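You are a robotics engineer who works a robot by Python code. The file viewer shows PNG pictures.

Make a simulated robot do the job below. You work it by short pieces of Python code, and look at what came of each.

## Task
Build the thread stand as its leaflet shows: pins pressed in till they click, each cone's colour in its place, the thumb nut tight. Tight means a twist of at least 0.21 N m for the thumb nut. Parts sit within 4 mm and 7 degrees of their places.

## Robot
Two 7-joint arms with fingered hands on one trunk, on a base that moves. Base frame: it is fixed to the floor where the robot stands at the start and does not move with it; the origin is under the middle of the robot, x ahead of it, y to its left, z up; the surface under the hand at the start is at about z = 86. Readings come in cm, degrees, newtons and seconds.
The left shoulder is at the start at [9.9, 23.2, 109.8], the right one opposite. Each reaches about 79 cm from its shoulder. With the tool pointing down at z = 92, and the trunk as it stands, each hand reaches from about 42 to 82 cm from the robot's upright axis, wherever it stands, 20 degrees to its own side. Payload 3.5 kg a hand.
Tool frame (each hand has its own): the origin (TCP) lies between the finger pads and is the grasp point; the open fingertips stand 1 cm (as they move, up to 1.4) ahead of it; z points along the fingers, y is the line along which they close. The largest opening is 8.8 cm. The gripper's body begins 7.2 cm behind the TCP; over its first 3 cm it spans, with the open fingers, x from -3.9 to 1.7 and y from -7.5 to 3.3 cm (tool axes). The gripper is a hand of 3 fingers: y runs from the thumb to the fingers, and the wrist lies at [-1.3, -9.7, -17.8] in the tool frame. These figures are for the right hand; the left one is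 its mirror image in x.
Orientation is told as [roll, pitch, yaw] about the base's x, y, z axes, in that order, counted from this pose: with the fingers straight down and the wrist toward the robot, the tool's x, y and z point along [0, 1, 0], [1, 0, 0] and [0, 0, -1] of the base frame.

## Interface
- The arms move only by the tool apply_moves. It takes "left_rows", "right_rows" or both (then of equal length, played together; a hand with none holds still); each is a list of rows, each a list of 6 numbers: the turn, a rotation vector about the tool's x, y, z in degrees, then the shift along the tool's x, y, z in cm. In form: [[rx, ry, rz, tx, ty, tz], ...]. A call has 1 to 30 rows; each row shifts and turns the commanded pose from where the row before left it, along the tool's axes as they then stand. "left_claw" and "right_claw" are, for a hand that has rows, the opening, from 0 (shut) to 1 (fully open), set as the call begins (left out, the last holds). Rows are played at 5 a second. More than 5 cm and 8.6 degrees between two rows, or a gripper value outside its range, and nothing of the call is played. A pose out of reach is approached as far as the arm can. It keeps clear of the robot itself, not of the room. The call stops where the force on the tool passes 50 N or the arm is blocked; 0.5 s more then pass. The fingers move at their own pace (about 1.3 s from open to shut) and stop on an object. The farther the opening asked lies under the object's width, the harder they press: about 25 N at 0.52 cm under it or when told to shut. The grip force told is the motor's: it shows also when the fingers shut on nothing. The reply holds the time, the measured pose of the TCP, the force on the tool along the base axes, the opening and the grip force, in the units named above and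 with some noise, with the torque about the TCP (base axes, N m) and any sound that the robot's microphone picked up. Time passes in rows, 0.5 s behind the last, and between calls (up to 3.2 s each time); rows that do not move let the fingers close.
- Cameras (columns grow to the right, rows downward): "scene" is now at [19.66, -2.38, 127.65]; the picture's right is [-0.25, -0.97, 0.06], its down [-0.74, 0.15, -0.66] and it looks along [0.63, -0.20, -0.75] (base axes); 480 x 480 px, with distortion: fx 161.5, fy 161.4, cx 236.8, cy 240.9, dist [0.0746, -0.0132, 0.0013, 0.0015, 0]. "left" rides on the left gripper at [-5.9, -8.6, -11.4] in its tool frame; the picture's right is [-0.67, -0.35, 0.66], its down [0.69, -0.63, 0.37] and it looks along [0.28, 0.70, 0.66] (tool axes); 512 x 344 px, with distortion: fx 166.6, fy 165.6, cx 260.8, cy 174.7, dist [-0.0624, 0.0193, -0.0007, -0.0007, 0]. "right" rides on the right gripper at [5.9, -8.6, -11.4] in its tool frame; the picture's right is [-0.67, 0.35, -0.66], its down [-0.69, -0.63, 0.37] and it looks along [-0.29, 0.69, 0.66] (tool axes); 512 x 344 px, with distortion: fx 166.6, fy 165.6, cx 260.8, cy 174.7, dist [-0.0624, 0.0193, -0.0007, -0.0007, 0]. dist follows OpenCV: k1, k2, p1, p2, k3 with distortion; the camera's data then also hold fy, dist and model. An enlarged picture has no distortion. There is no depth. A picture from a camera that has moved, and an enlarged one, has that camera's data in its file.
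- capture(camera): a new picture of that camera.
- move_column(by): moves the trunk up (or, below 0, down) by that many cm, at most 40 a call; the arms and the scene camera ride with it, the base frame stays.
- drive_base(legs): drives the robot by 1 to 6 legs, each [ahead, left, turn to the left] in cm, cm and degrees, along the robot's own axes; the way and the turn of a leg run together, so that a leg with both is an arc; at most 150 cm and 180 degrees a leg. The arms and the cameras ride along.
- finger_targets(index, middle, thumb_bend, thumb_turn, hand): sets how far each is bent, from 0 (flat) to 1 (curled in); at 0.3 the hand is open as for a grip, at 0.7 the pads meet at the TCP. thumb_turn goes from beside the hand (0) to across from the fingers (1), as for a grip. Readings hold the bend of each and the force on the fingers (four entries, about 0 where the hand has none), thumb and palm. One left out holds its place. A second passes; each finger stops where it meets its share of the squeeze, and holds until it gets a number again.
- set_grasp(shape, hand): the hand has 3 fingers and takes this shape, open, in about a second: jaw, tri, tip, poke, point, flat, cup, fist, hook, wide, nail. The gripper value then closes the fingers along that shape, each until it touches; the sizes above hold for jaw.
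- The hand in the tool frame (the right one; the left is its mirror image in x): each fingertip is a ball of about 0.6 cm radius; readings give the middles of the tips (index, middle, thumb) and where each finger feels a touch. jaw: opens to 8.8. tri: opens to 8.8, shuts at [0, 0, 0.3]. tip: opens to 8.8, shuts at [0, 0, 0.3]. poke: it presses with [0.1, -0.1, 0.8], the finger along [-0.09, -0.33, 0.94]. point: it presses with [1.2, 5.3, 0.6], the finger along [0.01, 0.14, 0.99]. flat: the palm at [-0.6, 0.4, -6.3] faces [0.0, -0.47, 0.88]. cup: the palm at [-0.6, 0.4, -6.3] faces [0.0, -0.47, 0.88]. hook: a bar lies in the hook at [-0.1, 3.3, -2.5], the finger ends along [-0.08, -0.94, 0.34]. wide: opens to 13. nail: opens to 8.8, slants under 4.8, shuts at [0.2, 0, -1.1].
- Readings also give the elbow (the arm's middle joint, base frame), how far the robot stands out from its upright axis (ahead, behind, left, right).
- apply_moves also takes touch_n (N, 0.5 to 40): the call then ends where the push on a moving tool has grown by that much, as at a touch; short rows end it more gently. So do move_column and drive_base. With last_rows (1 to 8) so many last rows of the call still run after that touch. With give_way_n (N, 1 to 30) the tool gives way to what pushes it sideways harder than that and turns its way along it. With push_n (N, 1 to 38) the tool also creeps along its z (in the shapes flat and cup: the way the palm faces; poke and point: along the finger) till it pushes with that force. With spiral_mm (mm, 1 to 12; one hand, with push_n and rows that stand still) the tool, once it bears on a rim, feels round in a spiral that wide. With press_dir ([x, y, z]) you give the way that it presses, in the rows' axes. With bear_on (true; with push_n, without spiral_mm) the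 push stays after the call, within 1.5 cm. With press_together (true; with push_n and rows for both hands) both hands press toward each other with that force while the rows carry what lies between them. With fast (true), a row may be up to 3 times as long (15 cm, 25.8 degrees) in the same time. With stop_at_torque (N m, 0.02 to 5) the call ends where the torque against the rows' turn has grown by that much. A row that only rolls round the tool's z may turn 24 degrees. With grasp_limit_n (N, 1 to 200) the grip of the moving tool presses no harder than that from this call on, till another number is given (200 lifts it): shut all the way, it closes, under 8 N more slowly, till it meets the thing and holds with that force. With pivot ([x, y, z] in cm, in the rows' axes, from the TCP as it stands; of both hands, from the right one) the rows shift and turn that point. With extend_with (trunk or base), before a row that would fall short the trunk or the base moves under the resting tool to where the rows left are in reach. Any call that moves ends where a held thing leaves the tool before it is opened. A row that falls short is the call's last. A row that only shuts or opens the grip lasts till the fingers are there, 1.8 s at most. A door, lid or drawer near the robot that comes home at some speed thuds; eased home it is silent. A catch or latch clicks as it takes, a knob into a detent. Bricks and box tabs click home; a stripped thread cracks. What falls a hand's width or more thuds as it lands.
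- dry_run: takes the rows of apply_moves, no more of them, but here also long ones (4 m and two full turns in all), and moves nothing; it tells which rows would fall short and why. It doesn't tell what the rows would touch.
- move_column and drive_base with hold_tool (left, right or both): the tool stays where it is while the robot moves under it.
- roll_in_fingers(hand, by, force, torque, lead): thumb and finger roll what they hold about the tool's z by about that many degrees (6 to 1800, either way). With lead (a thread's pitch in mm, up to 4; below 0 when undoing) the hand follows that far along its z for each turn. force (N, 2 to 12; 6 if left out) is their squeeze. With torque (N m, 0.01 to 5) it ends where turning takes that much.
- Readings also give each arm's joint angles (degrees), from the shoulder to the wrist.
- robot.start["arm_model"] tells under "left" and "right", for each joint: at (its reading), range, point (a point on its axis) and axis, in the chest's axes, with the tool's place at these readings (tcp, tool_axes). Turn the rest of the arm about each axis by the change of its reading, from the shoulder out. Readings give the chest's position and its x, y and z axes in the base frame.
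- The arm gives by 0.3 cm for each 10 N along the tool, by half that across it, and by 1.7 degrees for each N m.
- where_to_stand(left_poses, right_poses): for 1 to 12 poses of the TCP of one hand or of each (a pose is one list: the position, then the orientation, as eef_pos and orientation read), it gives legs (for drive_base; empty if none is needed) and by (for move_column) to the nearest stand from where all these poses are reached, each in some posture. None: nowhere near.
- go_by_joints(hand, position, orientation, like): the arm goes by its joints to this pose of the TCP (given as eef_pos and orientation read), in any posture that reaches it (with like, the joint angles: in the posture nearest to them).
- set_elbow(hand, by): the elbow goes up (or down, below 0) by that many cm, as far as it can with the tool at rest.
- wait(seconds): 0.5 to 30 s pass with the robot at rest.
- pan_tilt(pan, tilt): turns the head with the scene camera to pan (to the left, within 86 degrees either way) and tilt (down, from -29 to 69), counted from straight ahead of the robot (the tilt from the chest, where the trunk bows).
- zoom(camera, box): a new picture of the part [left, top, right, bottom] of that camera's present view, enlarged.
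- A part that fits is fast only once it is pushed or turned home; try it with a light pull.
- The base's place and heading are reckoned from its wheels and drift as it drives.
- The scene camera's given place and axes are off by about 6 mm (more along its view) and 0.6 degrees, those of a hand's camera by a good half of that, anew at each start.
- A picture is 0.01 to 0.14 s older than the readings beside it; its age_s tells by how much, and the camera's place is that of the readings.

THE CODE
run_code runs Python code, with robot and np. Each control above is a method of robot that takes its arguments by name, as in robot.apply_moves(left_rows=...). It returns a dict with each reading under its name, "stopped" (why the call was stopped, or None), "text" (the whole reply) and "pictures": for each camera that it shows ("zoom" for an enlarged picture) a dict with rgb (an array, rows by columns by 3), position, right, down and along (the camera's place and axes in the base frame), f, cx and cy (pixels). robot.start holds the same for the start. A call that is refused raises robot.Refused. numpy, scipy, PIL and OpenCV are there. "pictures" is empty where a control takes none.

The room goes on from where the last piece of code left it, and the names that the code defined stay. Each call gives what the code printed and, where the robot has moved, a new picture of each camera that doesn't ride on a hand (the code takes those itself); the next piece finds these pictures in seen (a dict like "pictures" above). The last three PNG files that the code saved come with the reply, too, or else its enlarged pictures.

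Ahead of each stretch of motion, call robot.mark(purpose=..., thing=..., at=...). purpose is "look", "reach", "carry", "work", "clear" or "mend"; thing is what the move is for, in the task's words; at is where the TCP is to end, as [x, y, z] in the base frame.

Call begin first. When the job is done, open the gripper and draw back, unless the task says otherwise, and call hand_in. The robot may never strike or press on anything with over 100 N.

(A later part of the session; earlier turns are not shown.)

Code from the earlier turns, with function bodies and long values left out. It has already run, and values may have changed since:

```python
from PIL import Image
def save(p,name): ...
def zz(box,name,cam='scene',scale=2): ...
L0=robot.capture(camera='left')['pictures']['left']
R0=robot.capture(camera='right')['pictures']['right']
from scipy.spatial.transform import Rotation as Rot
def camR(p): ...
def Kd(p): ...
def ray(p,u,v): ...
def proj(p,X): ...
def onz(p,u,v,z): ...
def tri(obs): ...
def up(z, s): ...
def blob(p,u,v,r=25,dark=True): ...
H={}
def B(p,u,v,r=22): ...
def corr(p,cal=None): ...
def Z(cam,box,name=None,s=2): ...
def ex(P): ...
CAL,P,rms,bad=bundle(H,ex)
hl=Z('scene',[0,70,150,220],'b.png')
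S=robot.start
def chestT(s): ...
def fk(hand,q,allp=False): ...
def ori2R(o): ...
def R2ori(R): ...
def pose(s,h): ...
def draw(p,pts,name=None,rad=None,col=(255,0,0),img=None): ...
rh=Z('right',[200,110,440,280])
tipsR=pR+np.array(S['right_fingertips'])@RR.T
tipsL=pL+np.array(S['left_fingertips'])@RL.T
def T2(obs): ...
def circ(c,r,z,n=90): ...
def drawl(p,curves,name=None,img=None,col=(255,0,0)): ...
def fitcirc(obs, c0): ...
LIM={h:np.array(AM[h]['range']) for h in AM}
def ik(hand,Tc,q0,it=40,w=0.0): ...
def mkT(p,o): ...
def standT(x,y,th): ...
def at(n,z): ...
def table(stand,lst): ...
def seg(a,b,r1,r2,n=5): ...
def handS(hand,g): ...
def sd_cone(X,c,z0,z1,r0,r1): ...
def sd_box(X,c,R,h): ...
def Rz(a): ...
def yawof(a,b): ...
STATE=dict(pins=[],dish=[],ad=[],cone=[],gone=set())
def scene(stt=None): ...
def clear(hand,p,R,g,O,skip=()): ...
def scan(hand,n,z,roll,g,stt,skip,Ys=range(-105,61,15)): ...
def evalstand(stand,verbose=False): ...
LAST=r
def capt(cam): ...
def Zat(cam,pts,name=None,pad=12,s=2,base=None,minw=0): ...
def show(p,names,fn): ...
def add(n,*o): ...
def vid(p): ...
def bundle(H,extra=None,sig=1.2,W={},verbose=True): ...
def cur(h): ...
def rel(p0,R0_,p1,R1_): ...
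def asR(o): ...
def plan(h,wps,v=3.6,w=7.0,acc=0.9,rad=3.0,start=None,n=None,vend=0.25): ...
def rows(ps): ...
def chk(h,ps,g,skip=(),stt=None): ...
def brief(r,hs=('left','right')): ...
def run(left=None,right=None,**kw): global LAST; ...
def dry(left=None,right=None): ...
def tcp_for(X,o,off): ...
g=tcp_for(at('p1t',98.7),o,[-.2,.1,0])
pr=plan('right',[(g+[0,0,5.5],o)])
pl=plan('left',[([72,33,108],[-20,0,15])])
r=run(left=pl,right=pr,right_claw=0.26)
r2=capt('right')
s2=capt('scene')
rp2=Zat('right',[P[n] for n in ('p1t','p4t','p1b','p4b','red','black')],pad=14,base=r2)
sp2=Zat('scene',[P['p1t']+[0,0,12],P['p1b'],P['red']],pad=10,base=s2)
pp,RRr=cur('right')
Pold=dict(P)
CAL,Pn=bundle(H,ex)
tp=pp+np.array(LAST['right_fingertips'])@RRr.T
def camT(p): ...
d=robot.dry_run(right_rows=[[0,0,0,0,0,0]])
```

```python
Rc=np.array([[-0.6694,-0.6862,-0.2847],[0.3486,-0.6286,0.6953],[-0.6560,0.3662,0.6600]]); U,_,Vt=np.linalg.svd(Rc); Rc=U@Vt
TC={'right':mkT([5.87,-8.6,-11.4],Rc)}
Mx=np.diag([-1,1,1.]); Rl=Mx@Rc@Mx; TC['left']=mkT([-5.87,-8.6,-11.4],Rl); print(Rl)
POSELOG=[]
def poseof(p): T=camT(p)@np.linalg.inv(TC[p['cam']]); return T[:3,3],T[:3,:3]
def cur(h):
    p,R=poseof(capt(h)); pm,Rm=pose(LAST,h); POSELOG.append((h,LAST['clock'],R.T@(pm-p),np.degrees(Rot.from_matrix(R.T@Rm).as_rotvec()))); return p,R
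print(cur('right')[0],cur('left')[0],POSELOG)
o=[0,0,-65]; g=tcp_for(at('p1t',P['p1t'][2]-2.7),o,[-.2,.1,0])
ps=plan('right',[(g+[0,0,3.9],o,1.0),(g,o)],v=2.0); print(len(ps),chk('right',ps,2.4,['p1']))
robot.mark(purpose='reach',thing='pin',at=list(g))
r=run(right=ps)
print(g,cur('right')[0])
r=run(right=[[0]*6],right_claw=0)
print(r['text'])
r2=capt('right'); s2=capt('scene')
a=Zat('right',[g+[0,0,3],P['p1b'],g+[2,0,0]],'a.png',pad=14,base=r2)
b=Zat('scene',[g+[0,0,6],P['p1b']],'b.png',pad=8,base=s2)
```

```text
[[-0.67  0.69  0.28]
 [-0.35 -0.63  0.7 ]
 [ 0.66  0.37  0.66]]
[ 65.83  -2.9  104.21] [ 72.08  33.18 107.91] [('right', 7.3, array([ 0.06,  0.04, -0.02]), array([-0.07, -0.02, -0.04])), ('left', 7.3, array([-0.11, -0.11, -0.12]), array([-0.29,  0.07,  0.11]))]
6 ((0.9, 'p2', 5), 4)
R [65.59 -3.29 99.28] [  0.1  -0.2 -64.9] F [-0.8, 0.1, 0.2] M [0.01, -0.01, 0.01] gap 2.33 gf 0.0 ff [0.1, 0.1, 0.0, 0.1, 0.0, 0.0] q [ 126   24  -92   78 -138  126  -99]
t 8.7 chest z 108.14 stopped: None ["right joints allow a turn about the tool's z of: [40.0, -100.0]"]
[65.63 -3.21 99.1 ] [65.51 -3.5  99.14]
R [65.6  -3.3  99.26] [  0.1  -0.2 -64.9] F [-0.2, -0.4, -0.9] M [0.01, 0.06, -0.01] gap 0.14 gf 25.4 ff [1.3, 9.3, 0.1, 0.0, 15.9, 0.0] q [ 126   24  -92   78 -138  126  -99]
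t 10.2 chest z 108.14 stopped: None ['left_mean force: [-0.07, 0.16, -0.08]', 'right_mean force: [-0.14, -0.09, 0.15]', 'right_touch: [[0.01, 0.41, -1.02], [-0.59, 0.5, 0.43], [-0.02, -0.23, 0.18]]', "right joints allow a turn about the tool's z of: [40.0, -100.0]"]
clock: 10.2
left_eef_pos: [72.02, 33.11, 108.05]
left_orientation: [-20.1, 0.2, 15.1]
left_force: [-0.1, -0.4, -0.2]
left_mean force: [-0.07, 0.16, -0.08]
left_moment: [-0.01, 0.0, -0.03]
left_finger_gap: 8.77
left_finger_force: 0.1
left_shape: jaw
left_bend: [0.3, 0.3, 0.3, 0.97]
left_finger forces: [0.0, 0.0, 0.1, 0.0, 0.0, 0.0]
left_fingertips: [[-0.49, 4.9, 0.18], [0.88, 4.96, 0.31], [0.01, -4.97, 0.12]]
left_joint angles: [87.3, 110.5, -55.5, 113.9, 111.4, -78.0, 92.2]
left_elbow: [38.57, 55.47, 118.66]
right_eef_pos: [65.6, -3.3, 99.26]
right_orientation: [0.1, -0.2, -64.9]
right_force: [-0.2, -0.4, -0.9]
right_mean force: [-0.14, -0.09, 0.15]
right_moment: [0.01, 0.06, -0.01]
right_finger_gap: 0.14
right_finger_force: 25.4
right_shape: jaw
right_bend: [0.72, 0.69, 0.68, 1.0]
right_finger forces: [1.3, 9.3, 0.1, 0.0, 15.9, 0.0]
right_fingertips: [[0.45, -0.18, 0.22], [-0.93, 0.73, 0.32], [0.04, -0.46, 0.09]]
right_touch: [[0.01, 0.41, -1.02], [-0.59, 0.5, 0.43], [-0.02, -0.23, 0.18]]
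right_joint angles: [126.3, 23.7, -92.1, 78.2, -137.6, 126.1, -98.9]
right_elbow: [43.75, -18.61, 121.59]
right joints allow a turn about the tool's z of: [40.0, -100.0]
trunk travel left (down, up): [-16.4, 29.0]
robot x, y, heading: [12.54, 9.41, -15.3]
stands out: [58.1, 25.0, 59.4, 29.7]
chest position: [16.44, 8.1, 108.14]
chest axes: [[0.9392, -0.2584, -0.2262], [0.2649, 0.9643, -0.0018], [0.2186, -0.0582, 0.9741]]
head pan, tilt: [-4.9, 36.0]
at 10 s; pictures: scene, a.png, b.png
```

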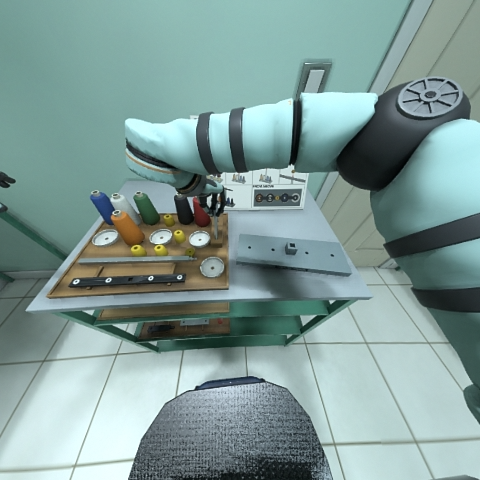

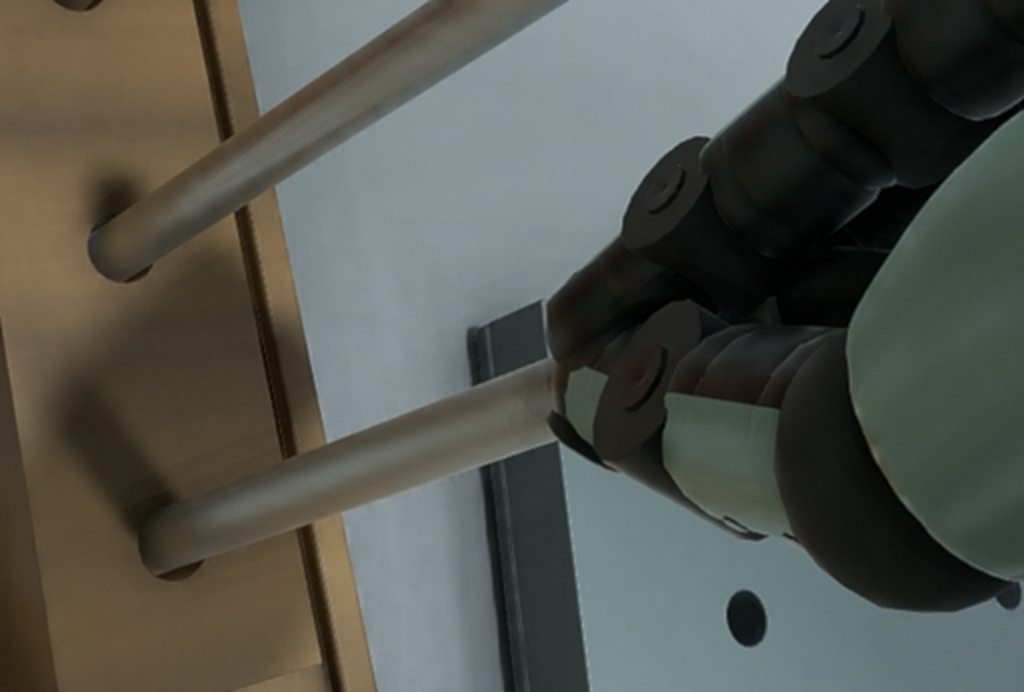

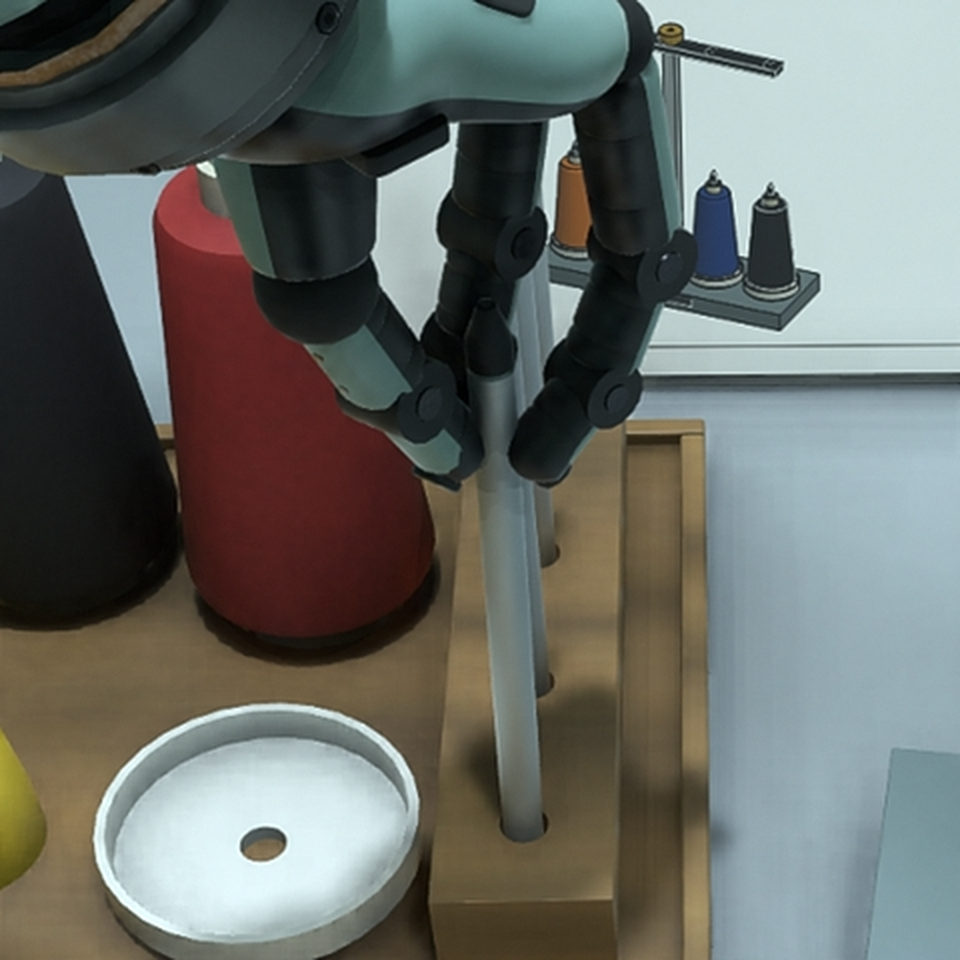

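```python
meas=cur
CMD={'right':meas('right'),'left':meas('left')}
def cur(h): return CMD[h]
def integ(p,R,rws):
    for x in rws: p=p+R@np.array(x[3:]); R=R@Rot.from_rotvec(np.radians(x[:3])).as_matrix()
    return p,R
def run(left=None,right=None,quiet=False,**kw):
    global LAST
    a={}
    if left is not None: a['left_rows']=rows(left) if isinstance(left[0],tuple) else [list(x) for x in left]
    if right is not None: a['right_rows']=rows(right) if isinstance(right[0],tuple) else [list(x) for x in right]
    n=max(len(x) for x in a.values())
    for k in a: a[k]=a[k]+[[0]*6]*(n-len(a[k]))
    r=robot.apply_moves(**a,**kw); LAST=r; hs=[k[:-5] for k in a]; brief(r,hs)
    for h in hs:
        m=meas(h)
        CMD[h]=m if (r['stopped'] or 'push_n' in kw or 'give_way_n' in kw) else integ(*CMD[h],a[h+'_rows'])
        print('   cam pose',m[0],R2ori(m[1]),'minus cmd',m[0]-CMD[h][0],np.degrees(Rot.from_matrix(m[1]@CMD[h][1].T).as_rotvec()))
    return r
def brief(r,hs=('left','right')):
    for h in hs:
        print(h[0].upper(),np.array(r[h+'_eef_pos']),np.array(r[h+'_orientation']),'F',r.get(h+'_mean force',r[h+'_force']),'M',r[h+'_moment'],'gap',r[h+'_finger_gap'],'gf',r[h+'_finger_force'],'ff',[r[h+'_finger forces'][i] for i in (0,1,4,5)],'q',np.round(r[h+'_joint angles']).astype(int))
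        print('   tips',r[h+'_fingertips'],'touch',r.get(h+'_touch'))
    known=('clock','left_','right_','trunk travel','robot x','stands','chest','head','left joints allow','right joints allow')
    print('   t',r['clock'],'chest z',r['chest position'][2],'stopped:',r['stopped'],[l for l in r['text'].split('\n') if not l.startswith(known)])
STATE['gone'].add('p1')
p0,R0_=cur('right'); o2=[0,0,-55]
hov=tcp_for(at('h4',P['h4'][2]+12.4+0.8),o2,[-.25,.15,0])
ps=plan('right',[(p0+[0,0,6],R0_,2.8,1.6),(np.r_[hov[:2],p0[2]+6],o2,3.0),(hov,o2)])
print(len(ps),chk('right',ps,1.0)); dry(right=ps)
robot.mark(purpose='carry',thing='pin',at=list(hov))
r=run(right=rows(ps)+[[0]*6]*2)
r2=capt('right'); s2=capt('scene')
a=Zat('right',[P['h4'],P['h4']+[0,0,2]],'a.png',pad=10,base=r2,minw=70)
b=Zat('scene',[P['h4'],P['h4']+[0,0,2]],'b.png',pad=8,base=s2,minw=60)
c=Zat('scene',[P['h4'],hov+[0,0,4]],'c.png',pad=12,base=s2,minw=60)
```

```text
19 ((1.1, 'p2', 5), 1)
18 every row is in reach
right fingertips at the last pose, as now bent (base frame): [[49.0, -33.3, 101.4], [48.4, -34.8, 101.4], [48.4, -33.3, 101.5]]
R [ 48.82 -33.61 101.79] [ -0.2   0.2 -54.9] F [0.0, 0.11, -0.38] M [-0.04, 0.04, 0.01] gap 0.0 gf 25.2 ff [0.0, 0.1, 0.1, 0.0] q [ 123   95  -94  131 -139  111 -117]
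   tips [[0.34, -0.65, -0.04], [-0.96, 0.02, 0.21], [-0.05, 0.63, -0.36]] touch None
   t 15.1 chest z 108.01 stopped: None []
   cam pose [ 48.77 -33.64 101.62] [ -0.11   0.22 -55.07] minus cmd [0.13 0.27 0.2 ] [ 0.11  0.22 -0.07]
at 15 s; pictures: scene, a.png, b.png, c.png
```

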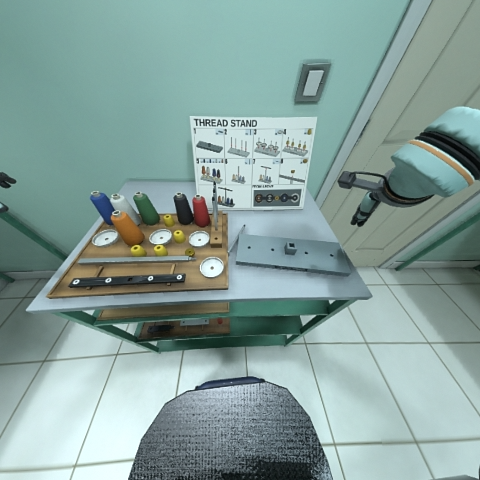

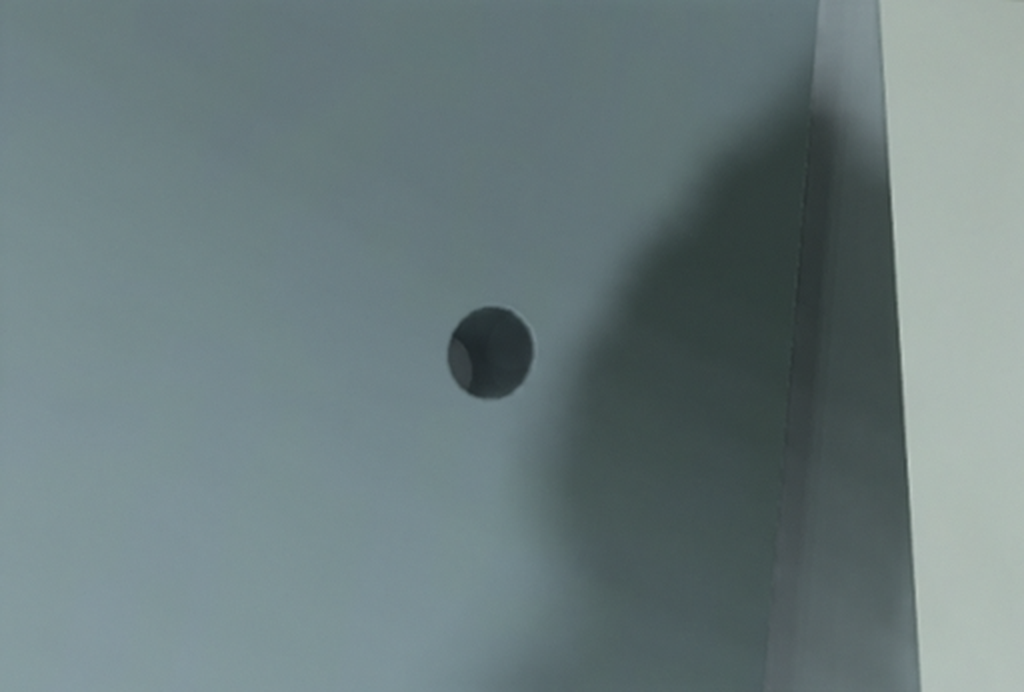

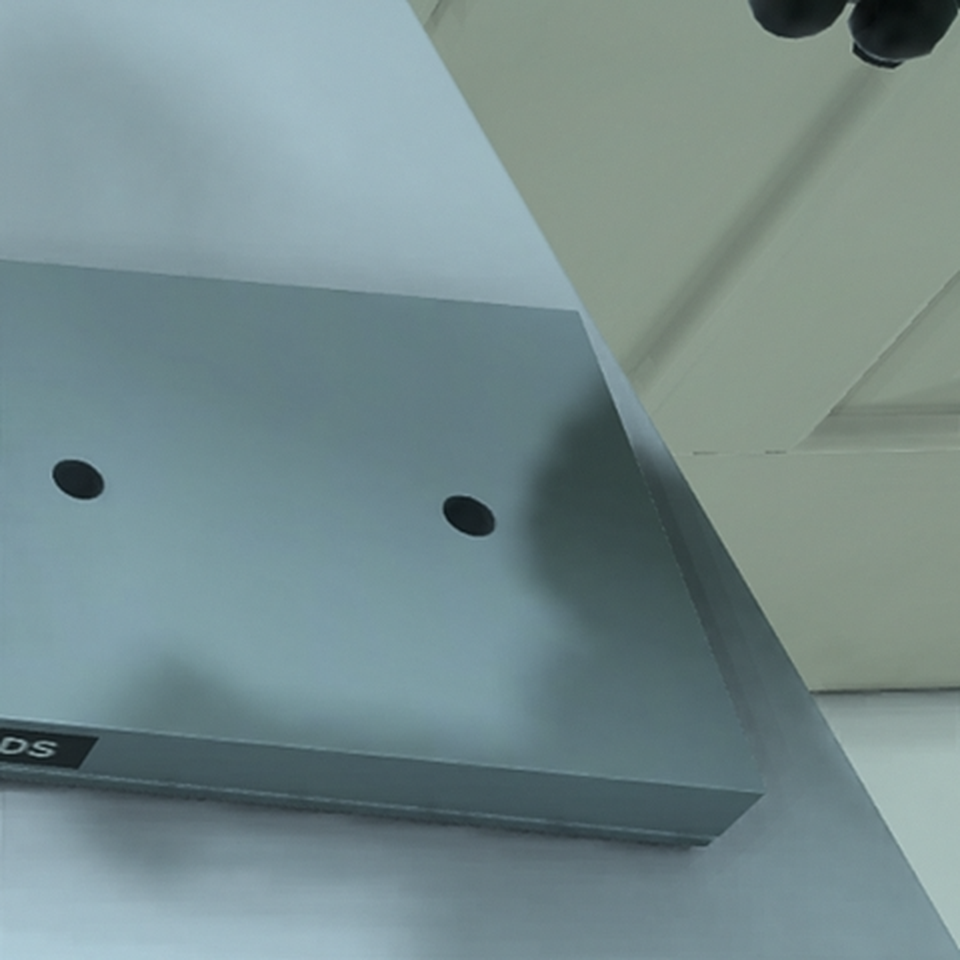

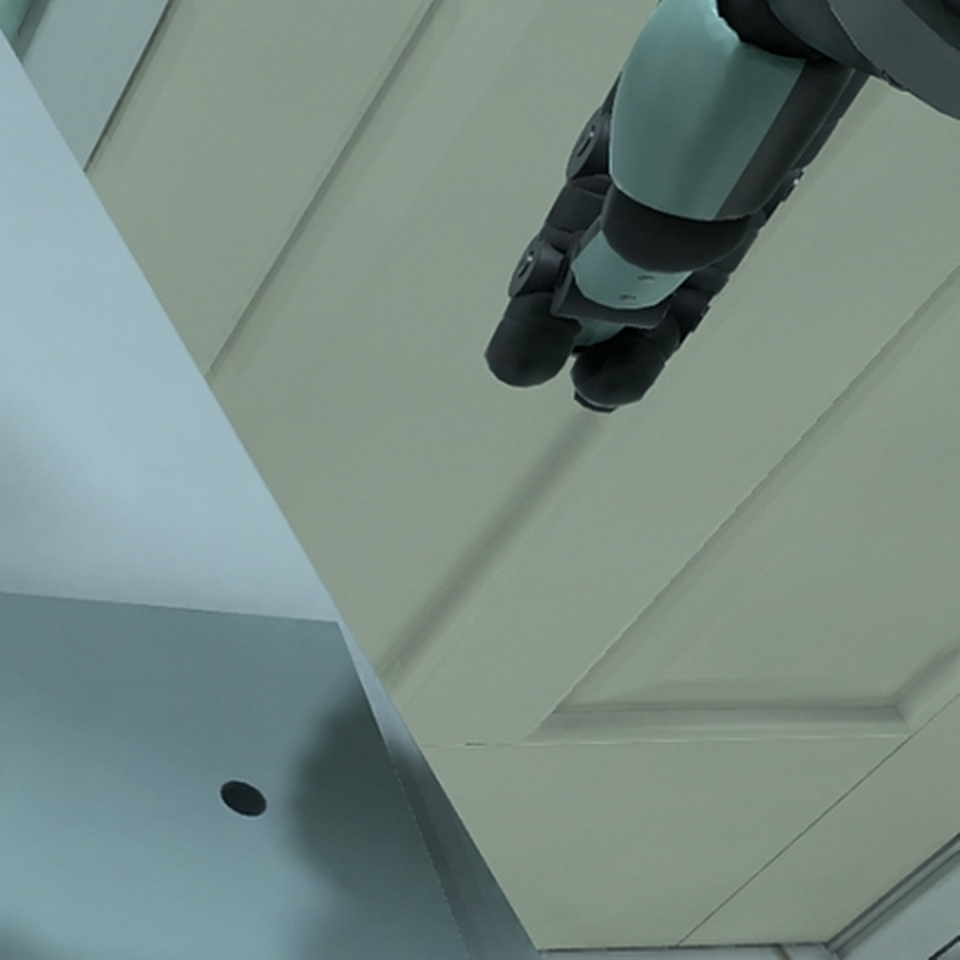

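```python
s3=capt('scene'); r3=capt('right')
a=Z('scene',[205,205,275,275]); show(a,H,'a.png')
Image.fromarray(r3['rgb']).resize((1024,688),Image.LANCZOS).save('b.png')
c=Zat('scene',[P[n] for n in ('dishA','ad3','green','p4t','trayBR','h1')],pad=8); show(c,H,'c.png')
sfa=a
```

```text
at 15 s; pictures: a.png, b.png, c.png
```

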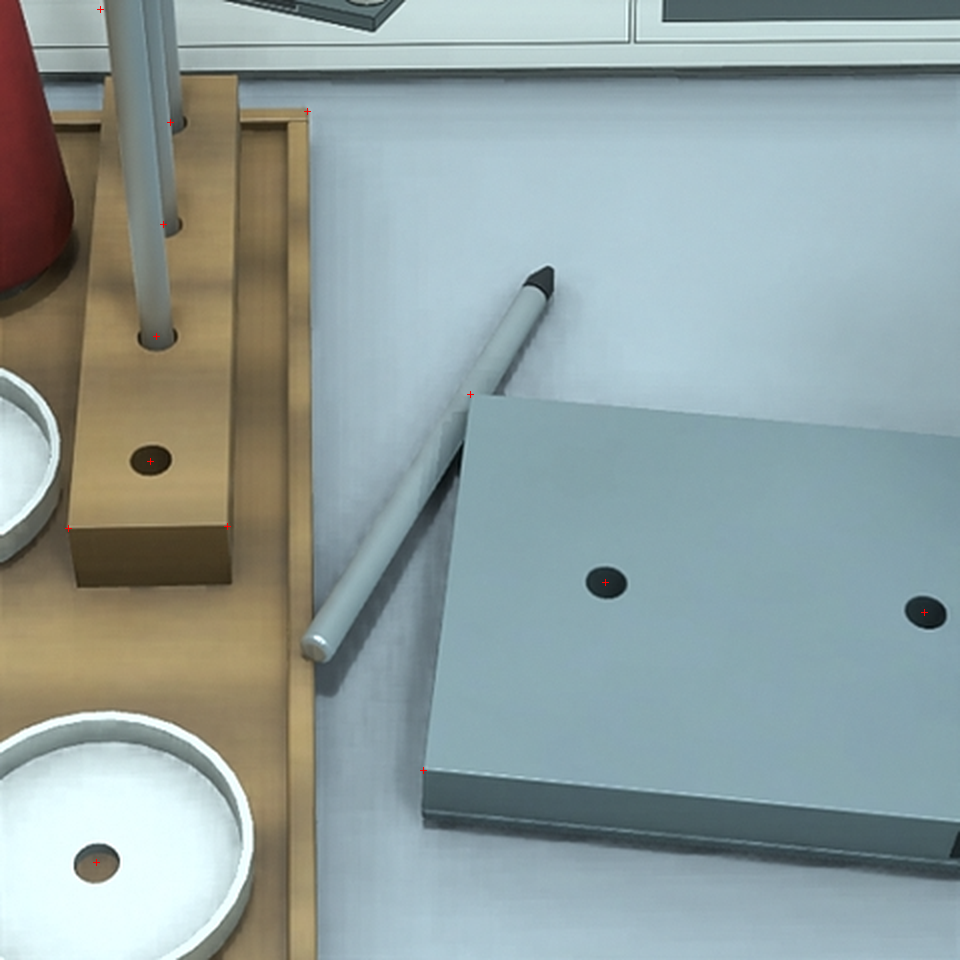

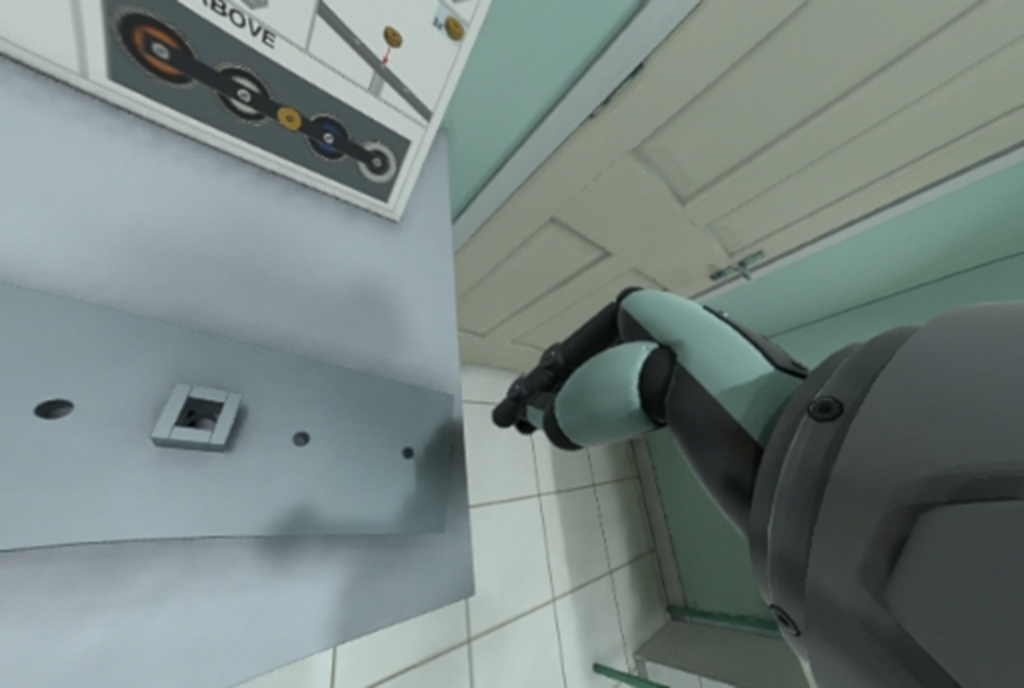

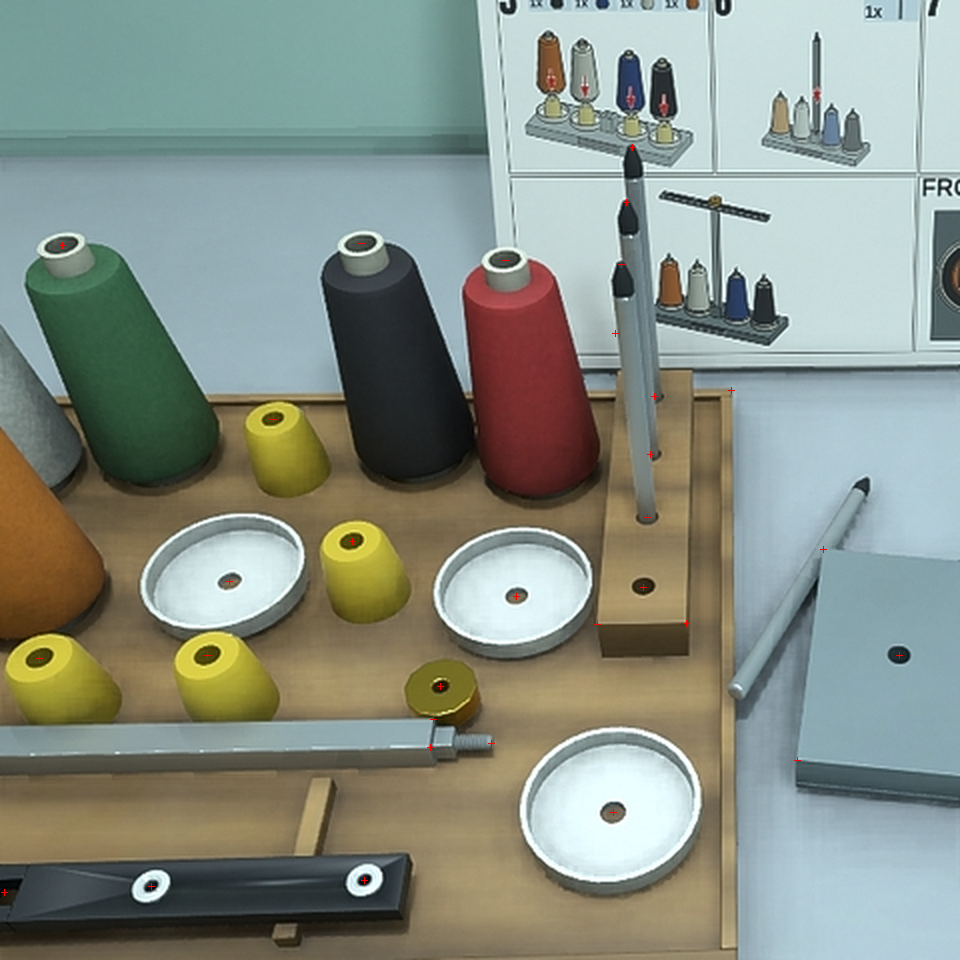

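```python
print(CAL)
# add the close views of the holes
rh4=Zat('right',[P['h2'],P['h4'],P['sock']],'b.png',pad=12,base=r3); show(rh4,H,'b.png')
zt=P['ad2'][2]-3.12; print('tray floor',zt,'plate',P['h2'][2],'rim',P['trayBR'][2])
ztab=P['h2'][2]-1.95
for zb in (87.4,87.6,87.8):
    A_=onz(corr(sfa),314,648,zb); B_=onz(corr(sfa),549,269,ztab+0.33); print(A_,B_,np.linalg.norm(A_-B_),yawof(A_,B_))
print(P['cBL'],P['cFL'])
l3=capt('left'); Image.fromarray(l3['rgb']).resize((1024,688),Image.LANCZOS).save('a.png')
print(proj(corr(l3),[A_,B_]))
def allik(h,p,o,n=24,C=None,seed=0):
    Ci=np.linalg.inv(chestT(LAST) if C is None else C); rng=np.random.default_rng(seed); out={}
    for k in range(n):
        q0=np.r_[rng.uniform(40,130),rng.uniform(0,100),rng.uniform(-110,-20),rng.uniform(40,120),rng.uniform(-150,150,3)]
        q,e=ik(h,Ci@mkT(p,o),q0,it=60,w=.3)
        if e<.3 and q[2]<30:
            m=np.minimum(q-LIM[h][:,0],LIM[h][:,1]-q).min(); key=(np.sign(q[5]),np.sign(q[4]),np.sign(q[6]))
            if key not in out or m>out[key][0]: out[key]=(round(m),q.round().astype(int))
    return sorted(out.values(),key=lambda x:-x[0])
gp=A_+(B_-A_)/np.linalg.norm(B_-A_)*11.8
for y in (30,40,48): print('R pick',y,allik('right',gp,[0,0,y]))
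for y in (30,48,-120,-132): print('L pick',y,allik('left',gp,[0,0,y]))
for y in (30,50,70,90): print('R pronated h1',y,allik('right',at('h1',99),[-90,0,y]))
```

```text
{'scene': array([ 0.07, -0.18, -0.2 , -0.51,  0.07, -0.05]), 'left': array([ 0.16, -0.12, -0.1 , -0.03, -0.37,  0.16]), 'right': array([-0.19, -0.06, -0.35,  0.06, -0.04,  0.03])}
tray floor 87.00394279772607 plate 88.23505298097177 rim 87.07501888236146
[60.22 -5.58 87.4 ] [ 70.67 -15.57  86.62] 14.48353591927309 -43.71634073083759
[60.08 -5.54 87.6 ] [ 70.67 -15.57  86.62] 14.627571846979066 -43.449397533886426
[59.94 -5.5  87.8 ] [ 70.67 -15.57  86.62] 14.774402863466307 -43.1872498468192
[ 65.71 -11.39  88.21] [55.84 -6.6  88.21]
[[2050.97  586.42]
 [1089.07  169.21]]
R pick 30 [(54, array([ 66,  35, -33,  90,  83, -90,  31])), (11, array([  68,   37,  -37,   90, -146,   87,  161])), (3, array([ 133,   36, -144,   90,   11,    9,  122])), (3, array([ 116,   50, -113,   91,  -88,   28, -169]))]
R pick 40 [(57, array([ 89,  51, -73,  87, 103, -56,  14])), (37, array([ 112,   51, -110,   87,  124,  -31,   -1])), (23, array([  69,   38,  -38,   86, -136,   84,  149])), (1, array([ 132,   35, -146,   86,   24,   19,   96]))]
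R pick 48 [(54, array([ 66,  31, -28,  82,  95, -95,   8])), (46, array([ 95,  51, -83,  83, 118, -50,  -4])), (34, array([  71,   38,  -39,   83, -130,   85,  138])), (5, array([ 129,   38, -142,   83,   10,   26,   97])), (1, array([ 131,   35, -146,   82, -144,  -28,  -78]))]
L pick 30 [(27, array([ 116,    4, -103,   48, -129,  104,  -98])), (26, array([ 117,    3, -105,   48,  117, -102,  146])), (19, array([  90,   -4,  -45,   48,  144,  138, -136]))]
L pick 48 [(11, array([ 112,  -12, -105,   15, -131,  117, -107])), (11, array([ 111,  -12,  -99,   15,  121, -118,  151])), (6, array([ 103,  -17,  -24,   14,  136,  127, -121]))]
L pick -120 [(30, array([ 110,   14, -113,   32,  -36,   78,   75])), (30, array([ 95,  12, -57,  32, 133, -93, -43])), (14, array([ 115,   11, -132,   32, -150,  -78,  -68]))]
L pick -132 []
R pronated h1 30 [(18, array([ 35,   0, -38, 126, -26, -93, -24])), (18, array([  50,   17,  -49,  126,   -5, -118,    4])), (17, array([ 62,  26, -59, 127,  94, 135, 106])), (17, array([  55,   20,  -53,  127,    3, -125,   12])), (5, array([ 158,   -1, -142,  126, -159,  100, -123])), (2, array([ 135,   23, -124,  127,  162,  138, -170]))]
R pronated h1 50 [(8, array([ 19, -12, -24, 136,  -5, -65, -69])), (7, array([ 136,   31, -134,  137,  144,  125, -161])), (7, array([  54,   37,  -53,  137,    6, -100,    7])), (6, array([ 61,  42, -60, 138, 124, 105, 131]))]
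R pronated h1 70 [(5, array([ 22,  -2, -11, 139,  36, -69, -81])), (3, array([ 116,   60, -122,  141,  126,   89, -166])), (3, array([ 61,  61, -60, 141, 145,  67, 156])), (3, array([ 78,  66, -79, 141,  -2, -73,  31])), (3, array([ 59,  60, -58, 141,   2, -67,  11]))]
R pronated h1 90 [(11, array([  31,   44,  -19,  133, -144,   37,   91])), (11, array([ 29,  37, -15, 133,  61, -43, -77])), (9, array([ 114,   73, -123,  135,  109,   54, -137])), (9, array([ 60,  73, -59, 135, -20, -26,  19])), (2, array([ 52,  70, -49, 135, 161,  23, 170]))]
at 15 s; pictures: b.png, a.png
```

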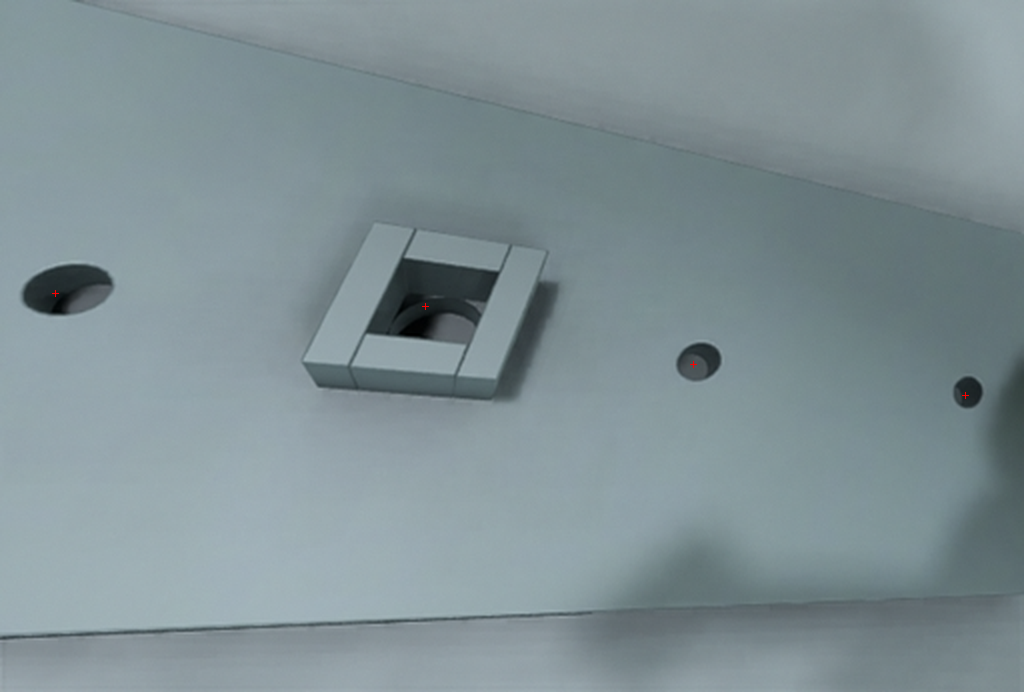

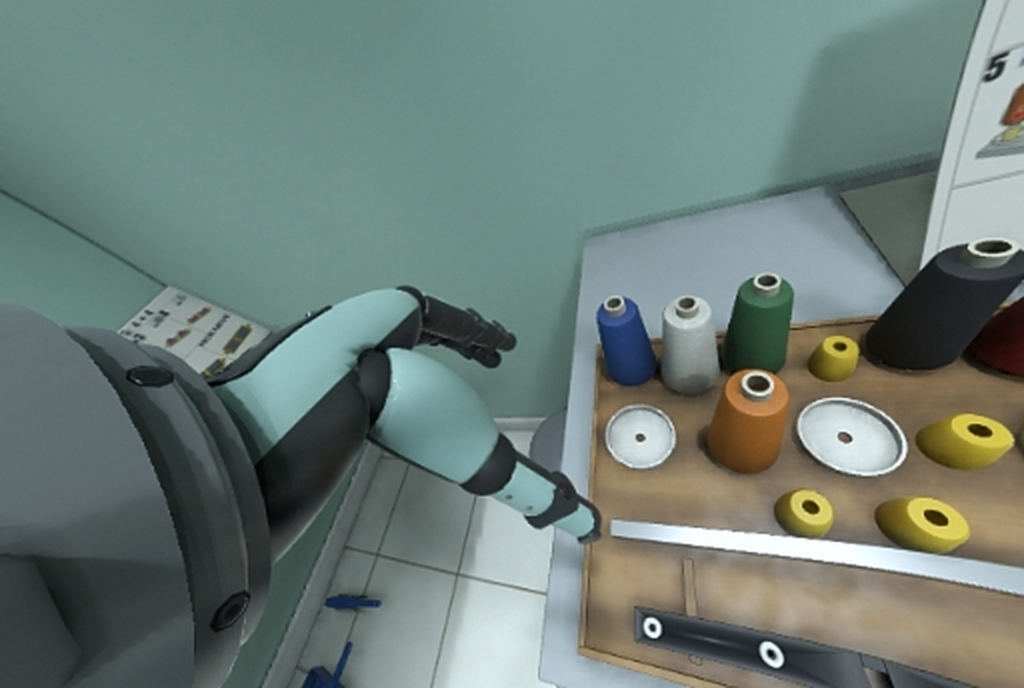

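```python
for n,u,v in [('h2',68,289),('h3',698,362),('h4',967,392),('sock',432,301)]: add(n,rh4,u,v)
lq=Zat('left',[P[n] for n in ('blue','black','e1','e2','ad3','dishD')],pad=10,base=l3); show(lq,H,'a.png')
C0=chestT(LAST)
def follow(h,ps,q0=None,C=None,pr=True,step=1):
    Ci=np.linalg.inv(chestT(LAST) if C is None else C); q=np.array(LAST[h+'_joint angles'] if q0 is None else q0,float); out=[]
    for i,(p,R) in enumerate(ps):
        q,e=ik(h,Ci@mkT(p,R),q,w=.1,it=22); out.append((q,e))
        if pr and (i%step==0 or i==len(ps)-1): print(i,p,q.round().astype(int),round(e,1))
    return out
A_=onz(corr(sfa),314,648,87.5); B_=onz(corr(sfa),549,269,ztab+0.35); dpin=(B_-A_)/np.linalg.norm(B_-A_)
gp=A_+dpin*10.3; print(gp)
for yaw in (36,43):
    o=[0,0,yaw]
    pl=plan('left',[([63,0,107],[0,0,30],8),(gp+[0,0,9],o,4),(gp+[0,0,.4],o)])
    print(chk('left',pl,2.4)); dry(left=pl)
o=follow('left',pl,step=3)
pl2=plan('left',[(gp+[0,0,5],[0,0,43],3),(at('h1',101.5),[-90,0,-26])],start=pl[-1])
o2=follow('left',pl2,q0=o[-1][0],step=2)
for n,z,ys in [('p2t',96.5,(-60,-45,-30)),('p4t',96.5,(-60,-45,-30)),('h2',97,(-60,-45,-30)),('h3',97,(-45,-30,-10)),('h4',97,(-30,-10,10))]:
    for y in ys:
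        q,e=ik('right',np.linalg.inv(C0)@mkT(at(n,z),[90,0,y]),[70,40,-50,100,-100,50,-40],w=.3,it=60)
        print(n,y,q.round().astype(int),round(e,1),clear('right',at(n,z),ori2R([90,0,y]),2.4,scene(dict(STATE,gone={'p1','p2','p3','p4'} if n!='p2t' else {'p1','p2'}))))
```

```text
[ 67.59 -12.65  86.89]
((-0.0, 'p2', 18), 15)
21 every row is in reach
left fingertips at the last pose, as now bent (base frame): [[71.6, -10.2, 87.1], [70.9, -9.0, 87.0], [63.3, -15.6, 87.2]]
((0.1, 'p2', 18), 15)
21 every row is in reach
left fingertips at the last pose, as now bent (base frame): [[71.3, -9.6, 87.1], [70.5, -8.5, 87.0], [63.7, -16.0, 87.2]]
0 [ 72.12  33.19 107.88] [ 87 109 -56 113 111 -78  92] 0.0
3 [ 70.77  28.29 107.75] [ 91 101 -54 117 110 -92 109] 0.0
6 [ 68.15  18.75 107.5 ] [ 110   83  -68  120  117 -116  140] 0.0
9 [ 65.5    9.11 107.24] [ 136   62  -96  111  126 -113  153] 0.0
12 [ 64.08  -0.48 105.37] [ 145   37 -110   93  136 -106  154] 0.0
15 [66.03 -8.34 99.68] [ 138   16 -113   67  141 -108  156] 0.0
18 [ 67.59 -12.65  91.98] [ 123    2 -108   43  134 -114  157] 0.0
21 [ 67.59 -12.65  87.29] [ 117    0 -106   42  127 -112  158] 0.0
0 [ 67.59 -12.65  87.29] [ 117    0 -106   42  127 -112  158] 0.0
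2 [ 67.57 -12.65  89.88] [ 120    2 -105   44  130 -114  159] 0.0
4 [ 66.89 -12.61  92.65] [ 126   12 -106   62  127 -101  159] 0.0
6 [ 65.89 -12.56  93.85] [ 130   22 -108   80  115  -82  161] 0.0
8 [ 64.88 -12.51  95.01] [ 130   31 -106   93  100  -69  164] 0.0
10 [ 63.87 -12.45  96.17] [119  40 -95 104  82 -67 168] 0.0
12 [ 62.86 -12.4   97.33] [ 98  44 -74 111  67 -71 162] 0.0
14 [ 61.85 -12.34  98.49] [ 77  41 -54 114  57 -67 148] 0.0
16 [ 60.84 -12.29  99.65] [ 64  37 -43 115  52 -56 132] 0.0
18 [ 59.88 -12.24 100.75] [ 57  34 -39 113  53 -40 116] 0.0
20 [ 59.32 -12.21 101.39] [ 56  34 -39 111  57 -29 106] 0.0
21 [ 59.23 -12.2  101.5 ] [ 56  34 -39 111  58 -27 103] 0.0
p2t -60 [ 150  -13 -147  111 -164   86   76] 11.9 (1.7, 'p3', 12)
p2t -45 [ 156  -23 -147  116 -164   83  105] 24.3 (1.3, 'p3', 12)
p2t -30 [  37   10  -16  108 -164   41 -107] 0.0 (0.9, 'p3', 14)
p4t -60 [ 139   -2 -147   95 -164   77   68] 14.2 (1.3, 'red', 24)
p4t -45 [ 143   -8 -147  101 -164   75   90] 27.7 (1.6, 'red', 24)
p4t -30 [  52   20  -24   88 -153   26  -95] 0.0 (1.8, 'socket', 62)
h2 -60 [ 153  -23 -147  144 -164  103  117] 23.8 (3.2, 'socket', 51)
h2 -45 [  11   14    1  137 -164   51 -111] 0.0 (3.1, 'socket', 52)
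h2 -30 [  16   51  -10  129 -143   22  -85] 0.0 (3.1, 'socket', 52)
h3 -45 [  -1   47    8  134 -147   25  -84] 0.0 (5.7, 'socket', 12)
h3 -30 [   0   79   -5  124 -130  -11  -64] 0.0 (5.4, 'socket', 12)
h3 -10 [  13   47   12  109  -74   61 -169] 0.0 (5.0, 'socket', 12)
h4 -30 [ -18   95    2  116 -118  -36  -54] 0.0 (11.2, 'socket', 12)
h4 -10 [  16   38   29  101  -89   88 -172] 2.1 (10.6, 'socket', 12)
h4 10 [  27   44   20   83  -89  112 -172] 11.5 (10.2, 'socket', 12)
at 15 s; pictures: scene, a.png
```

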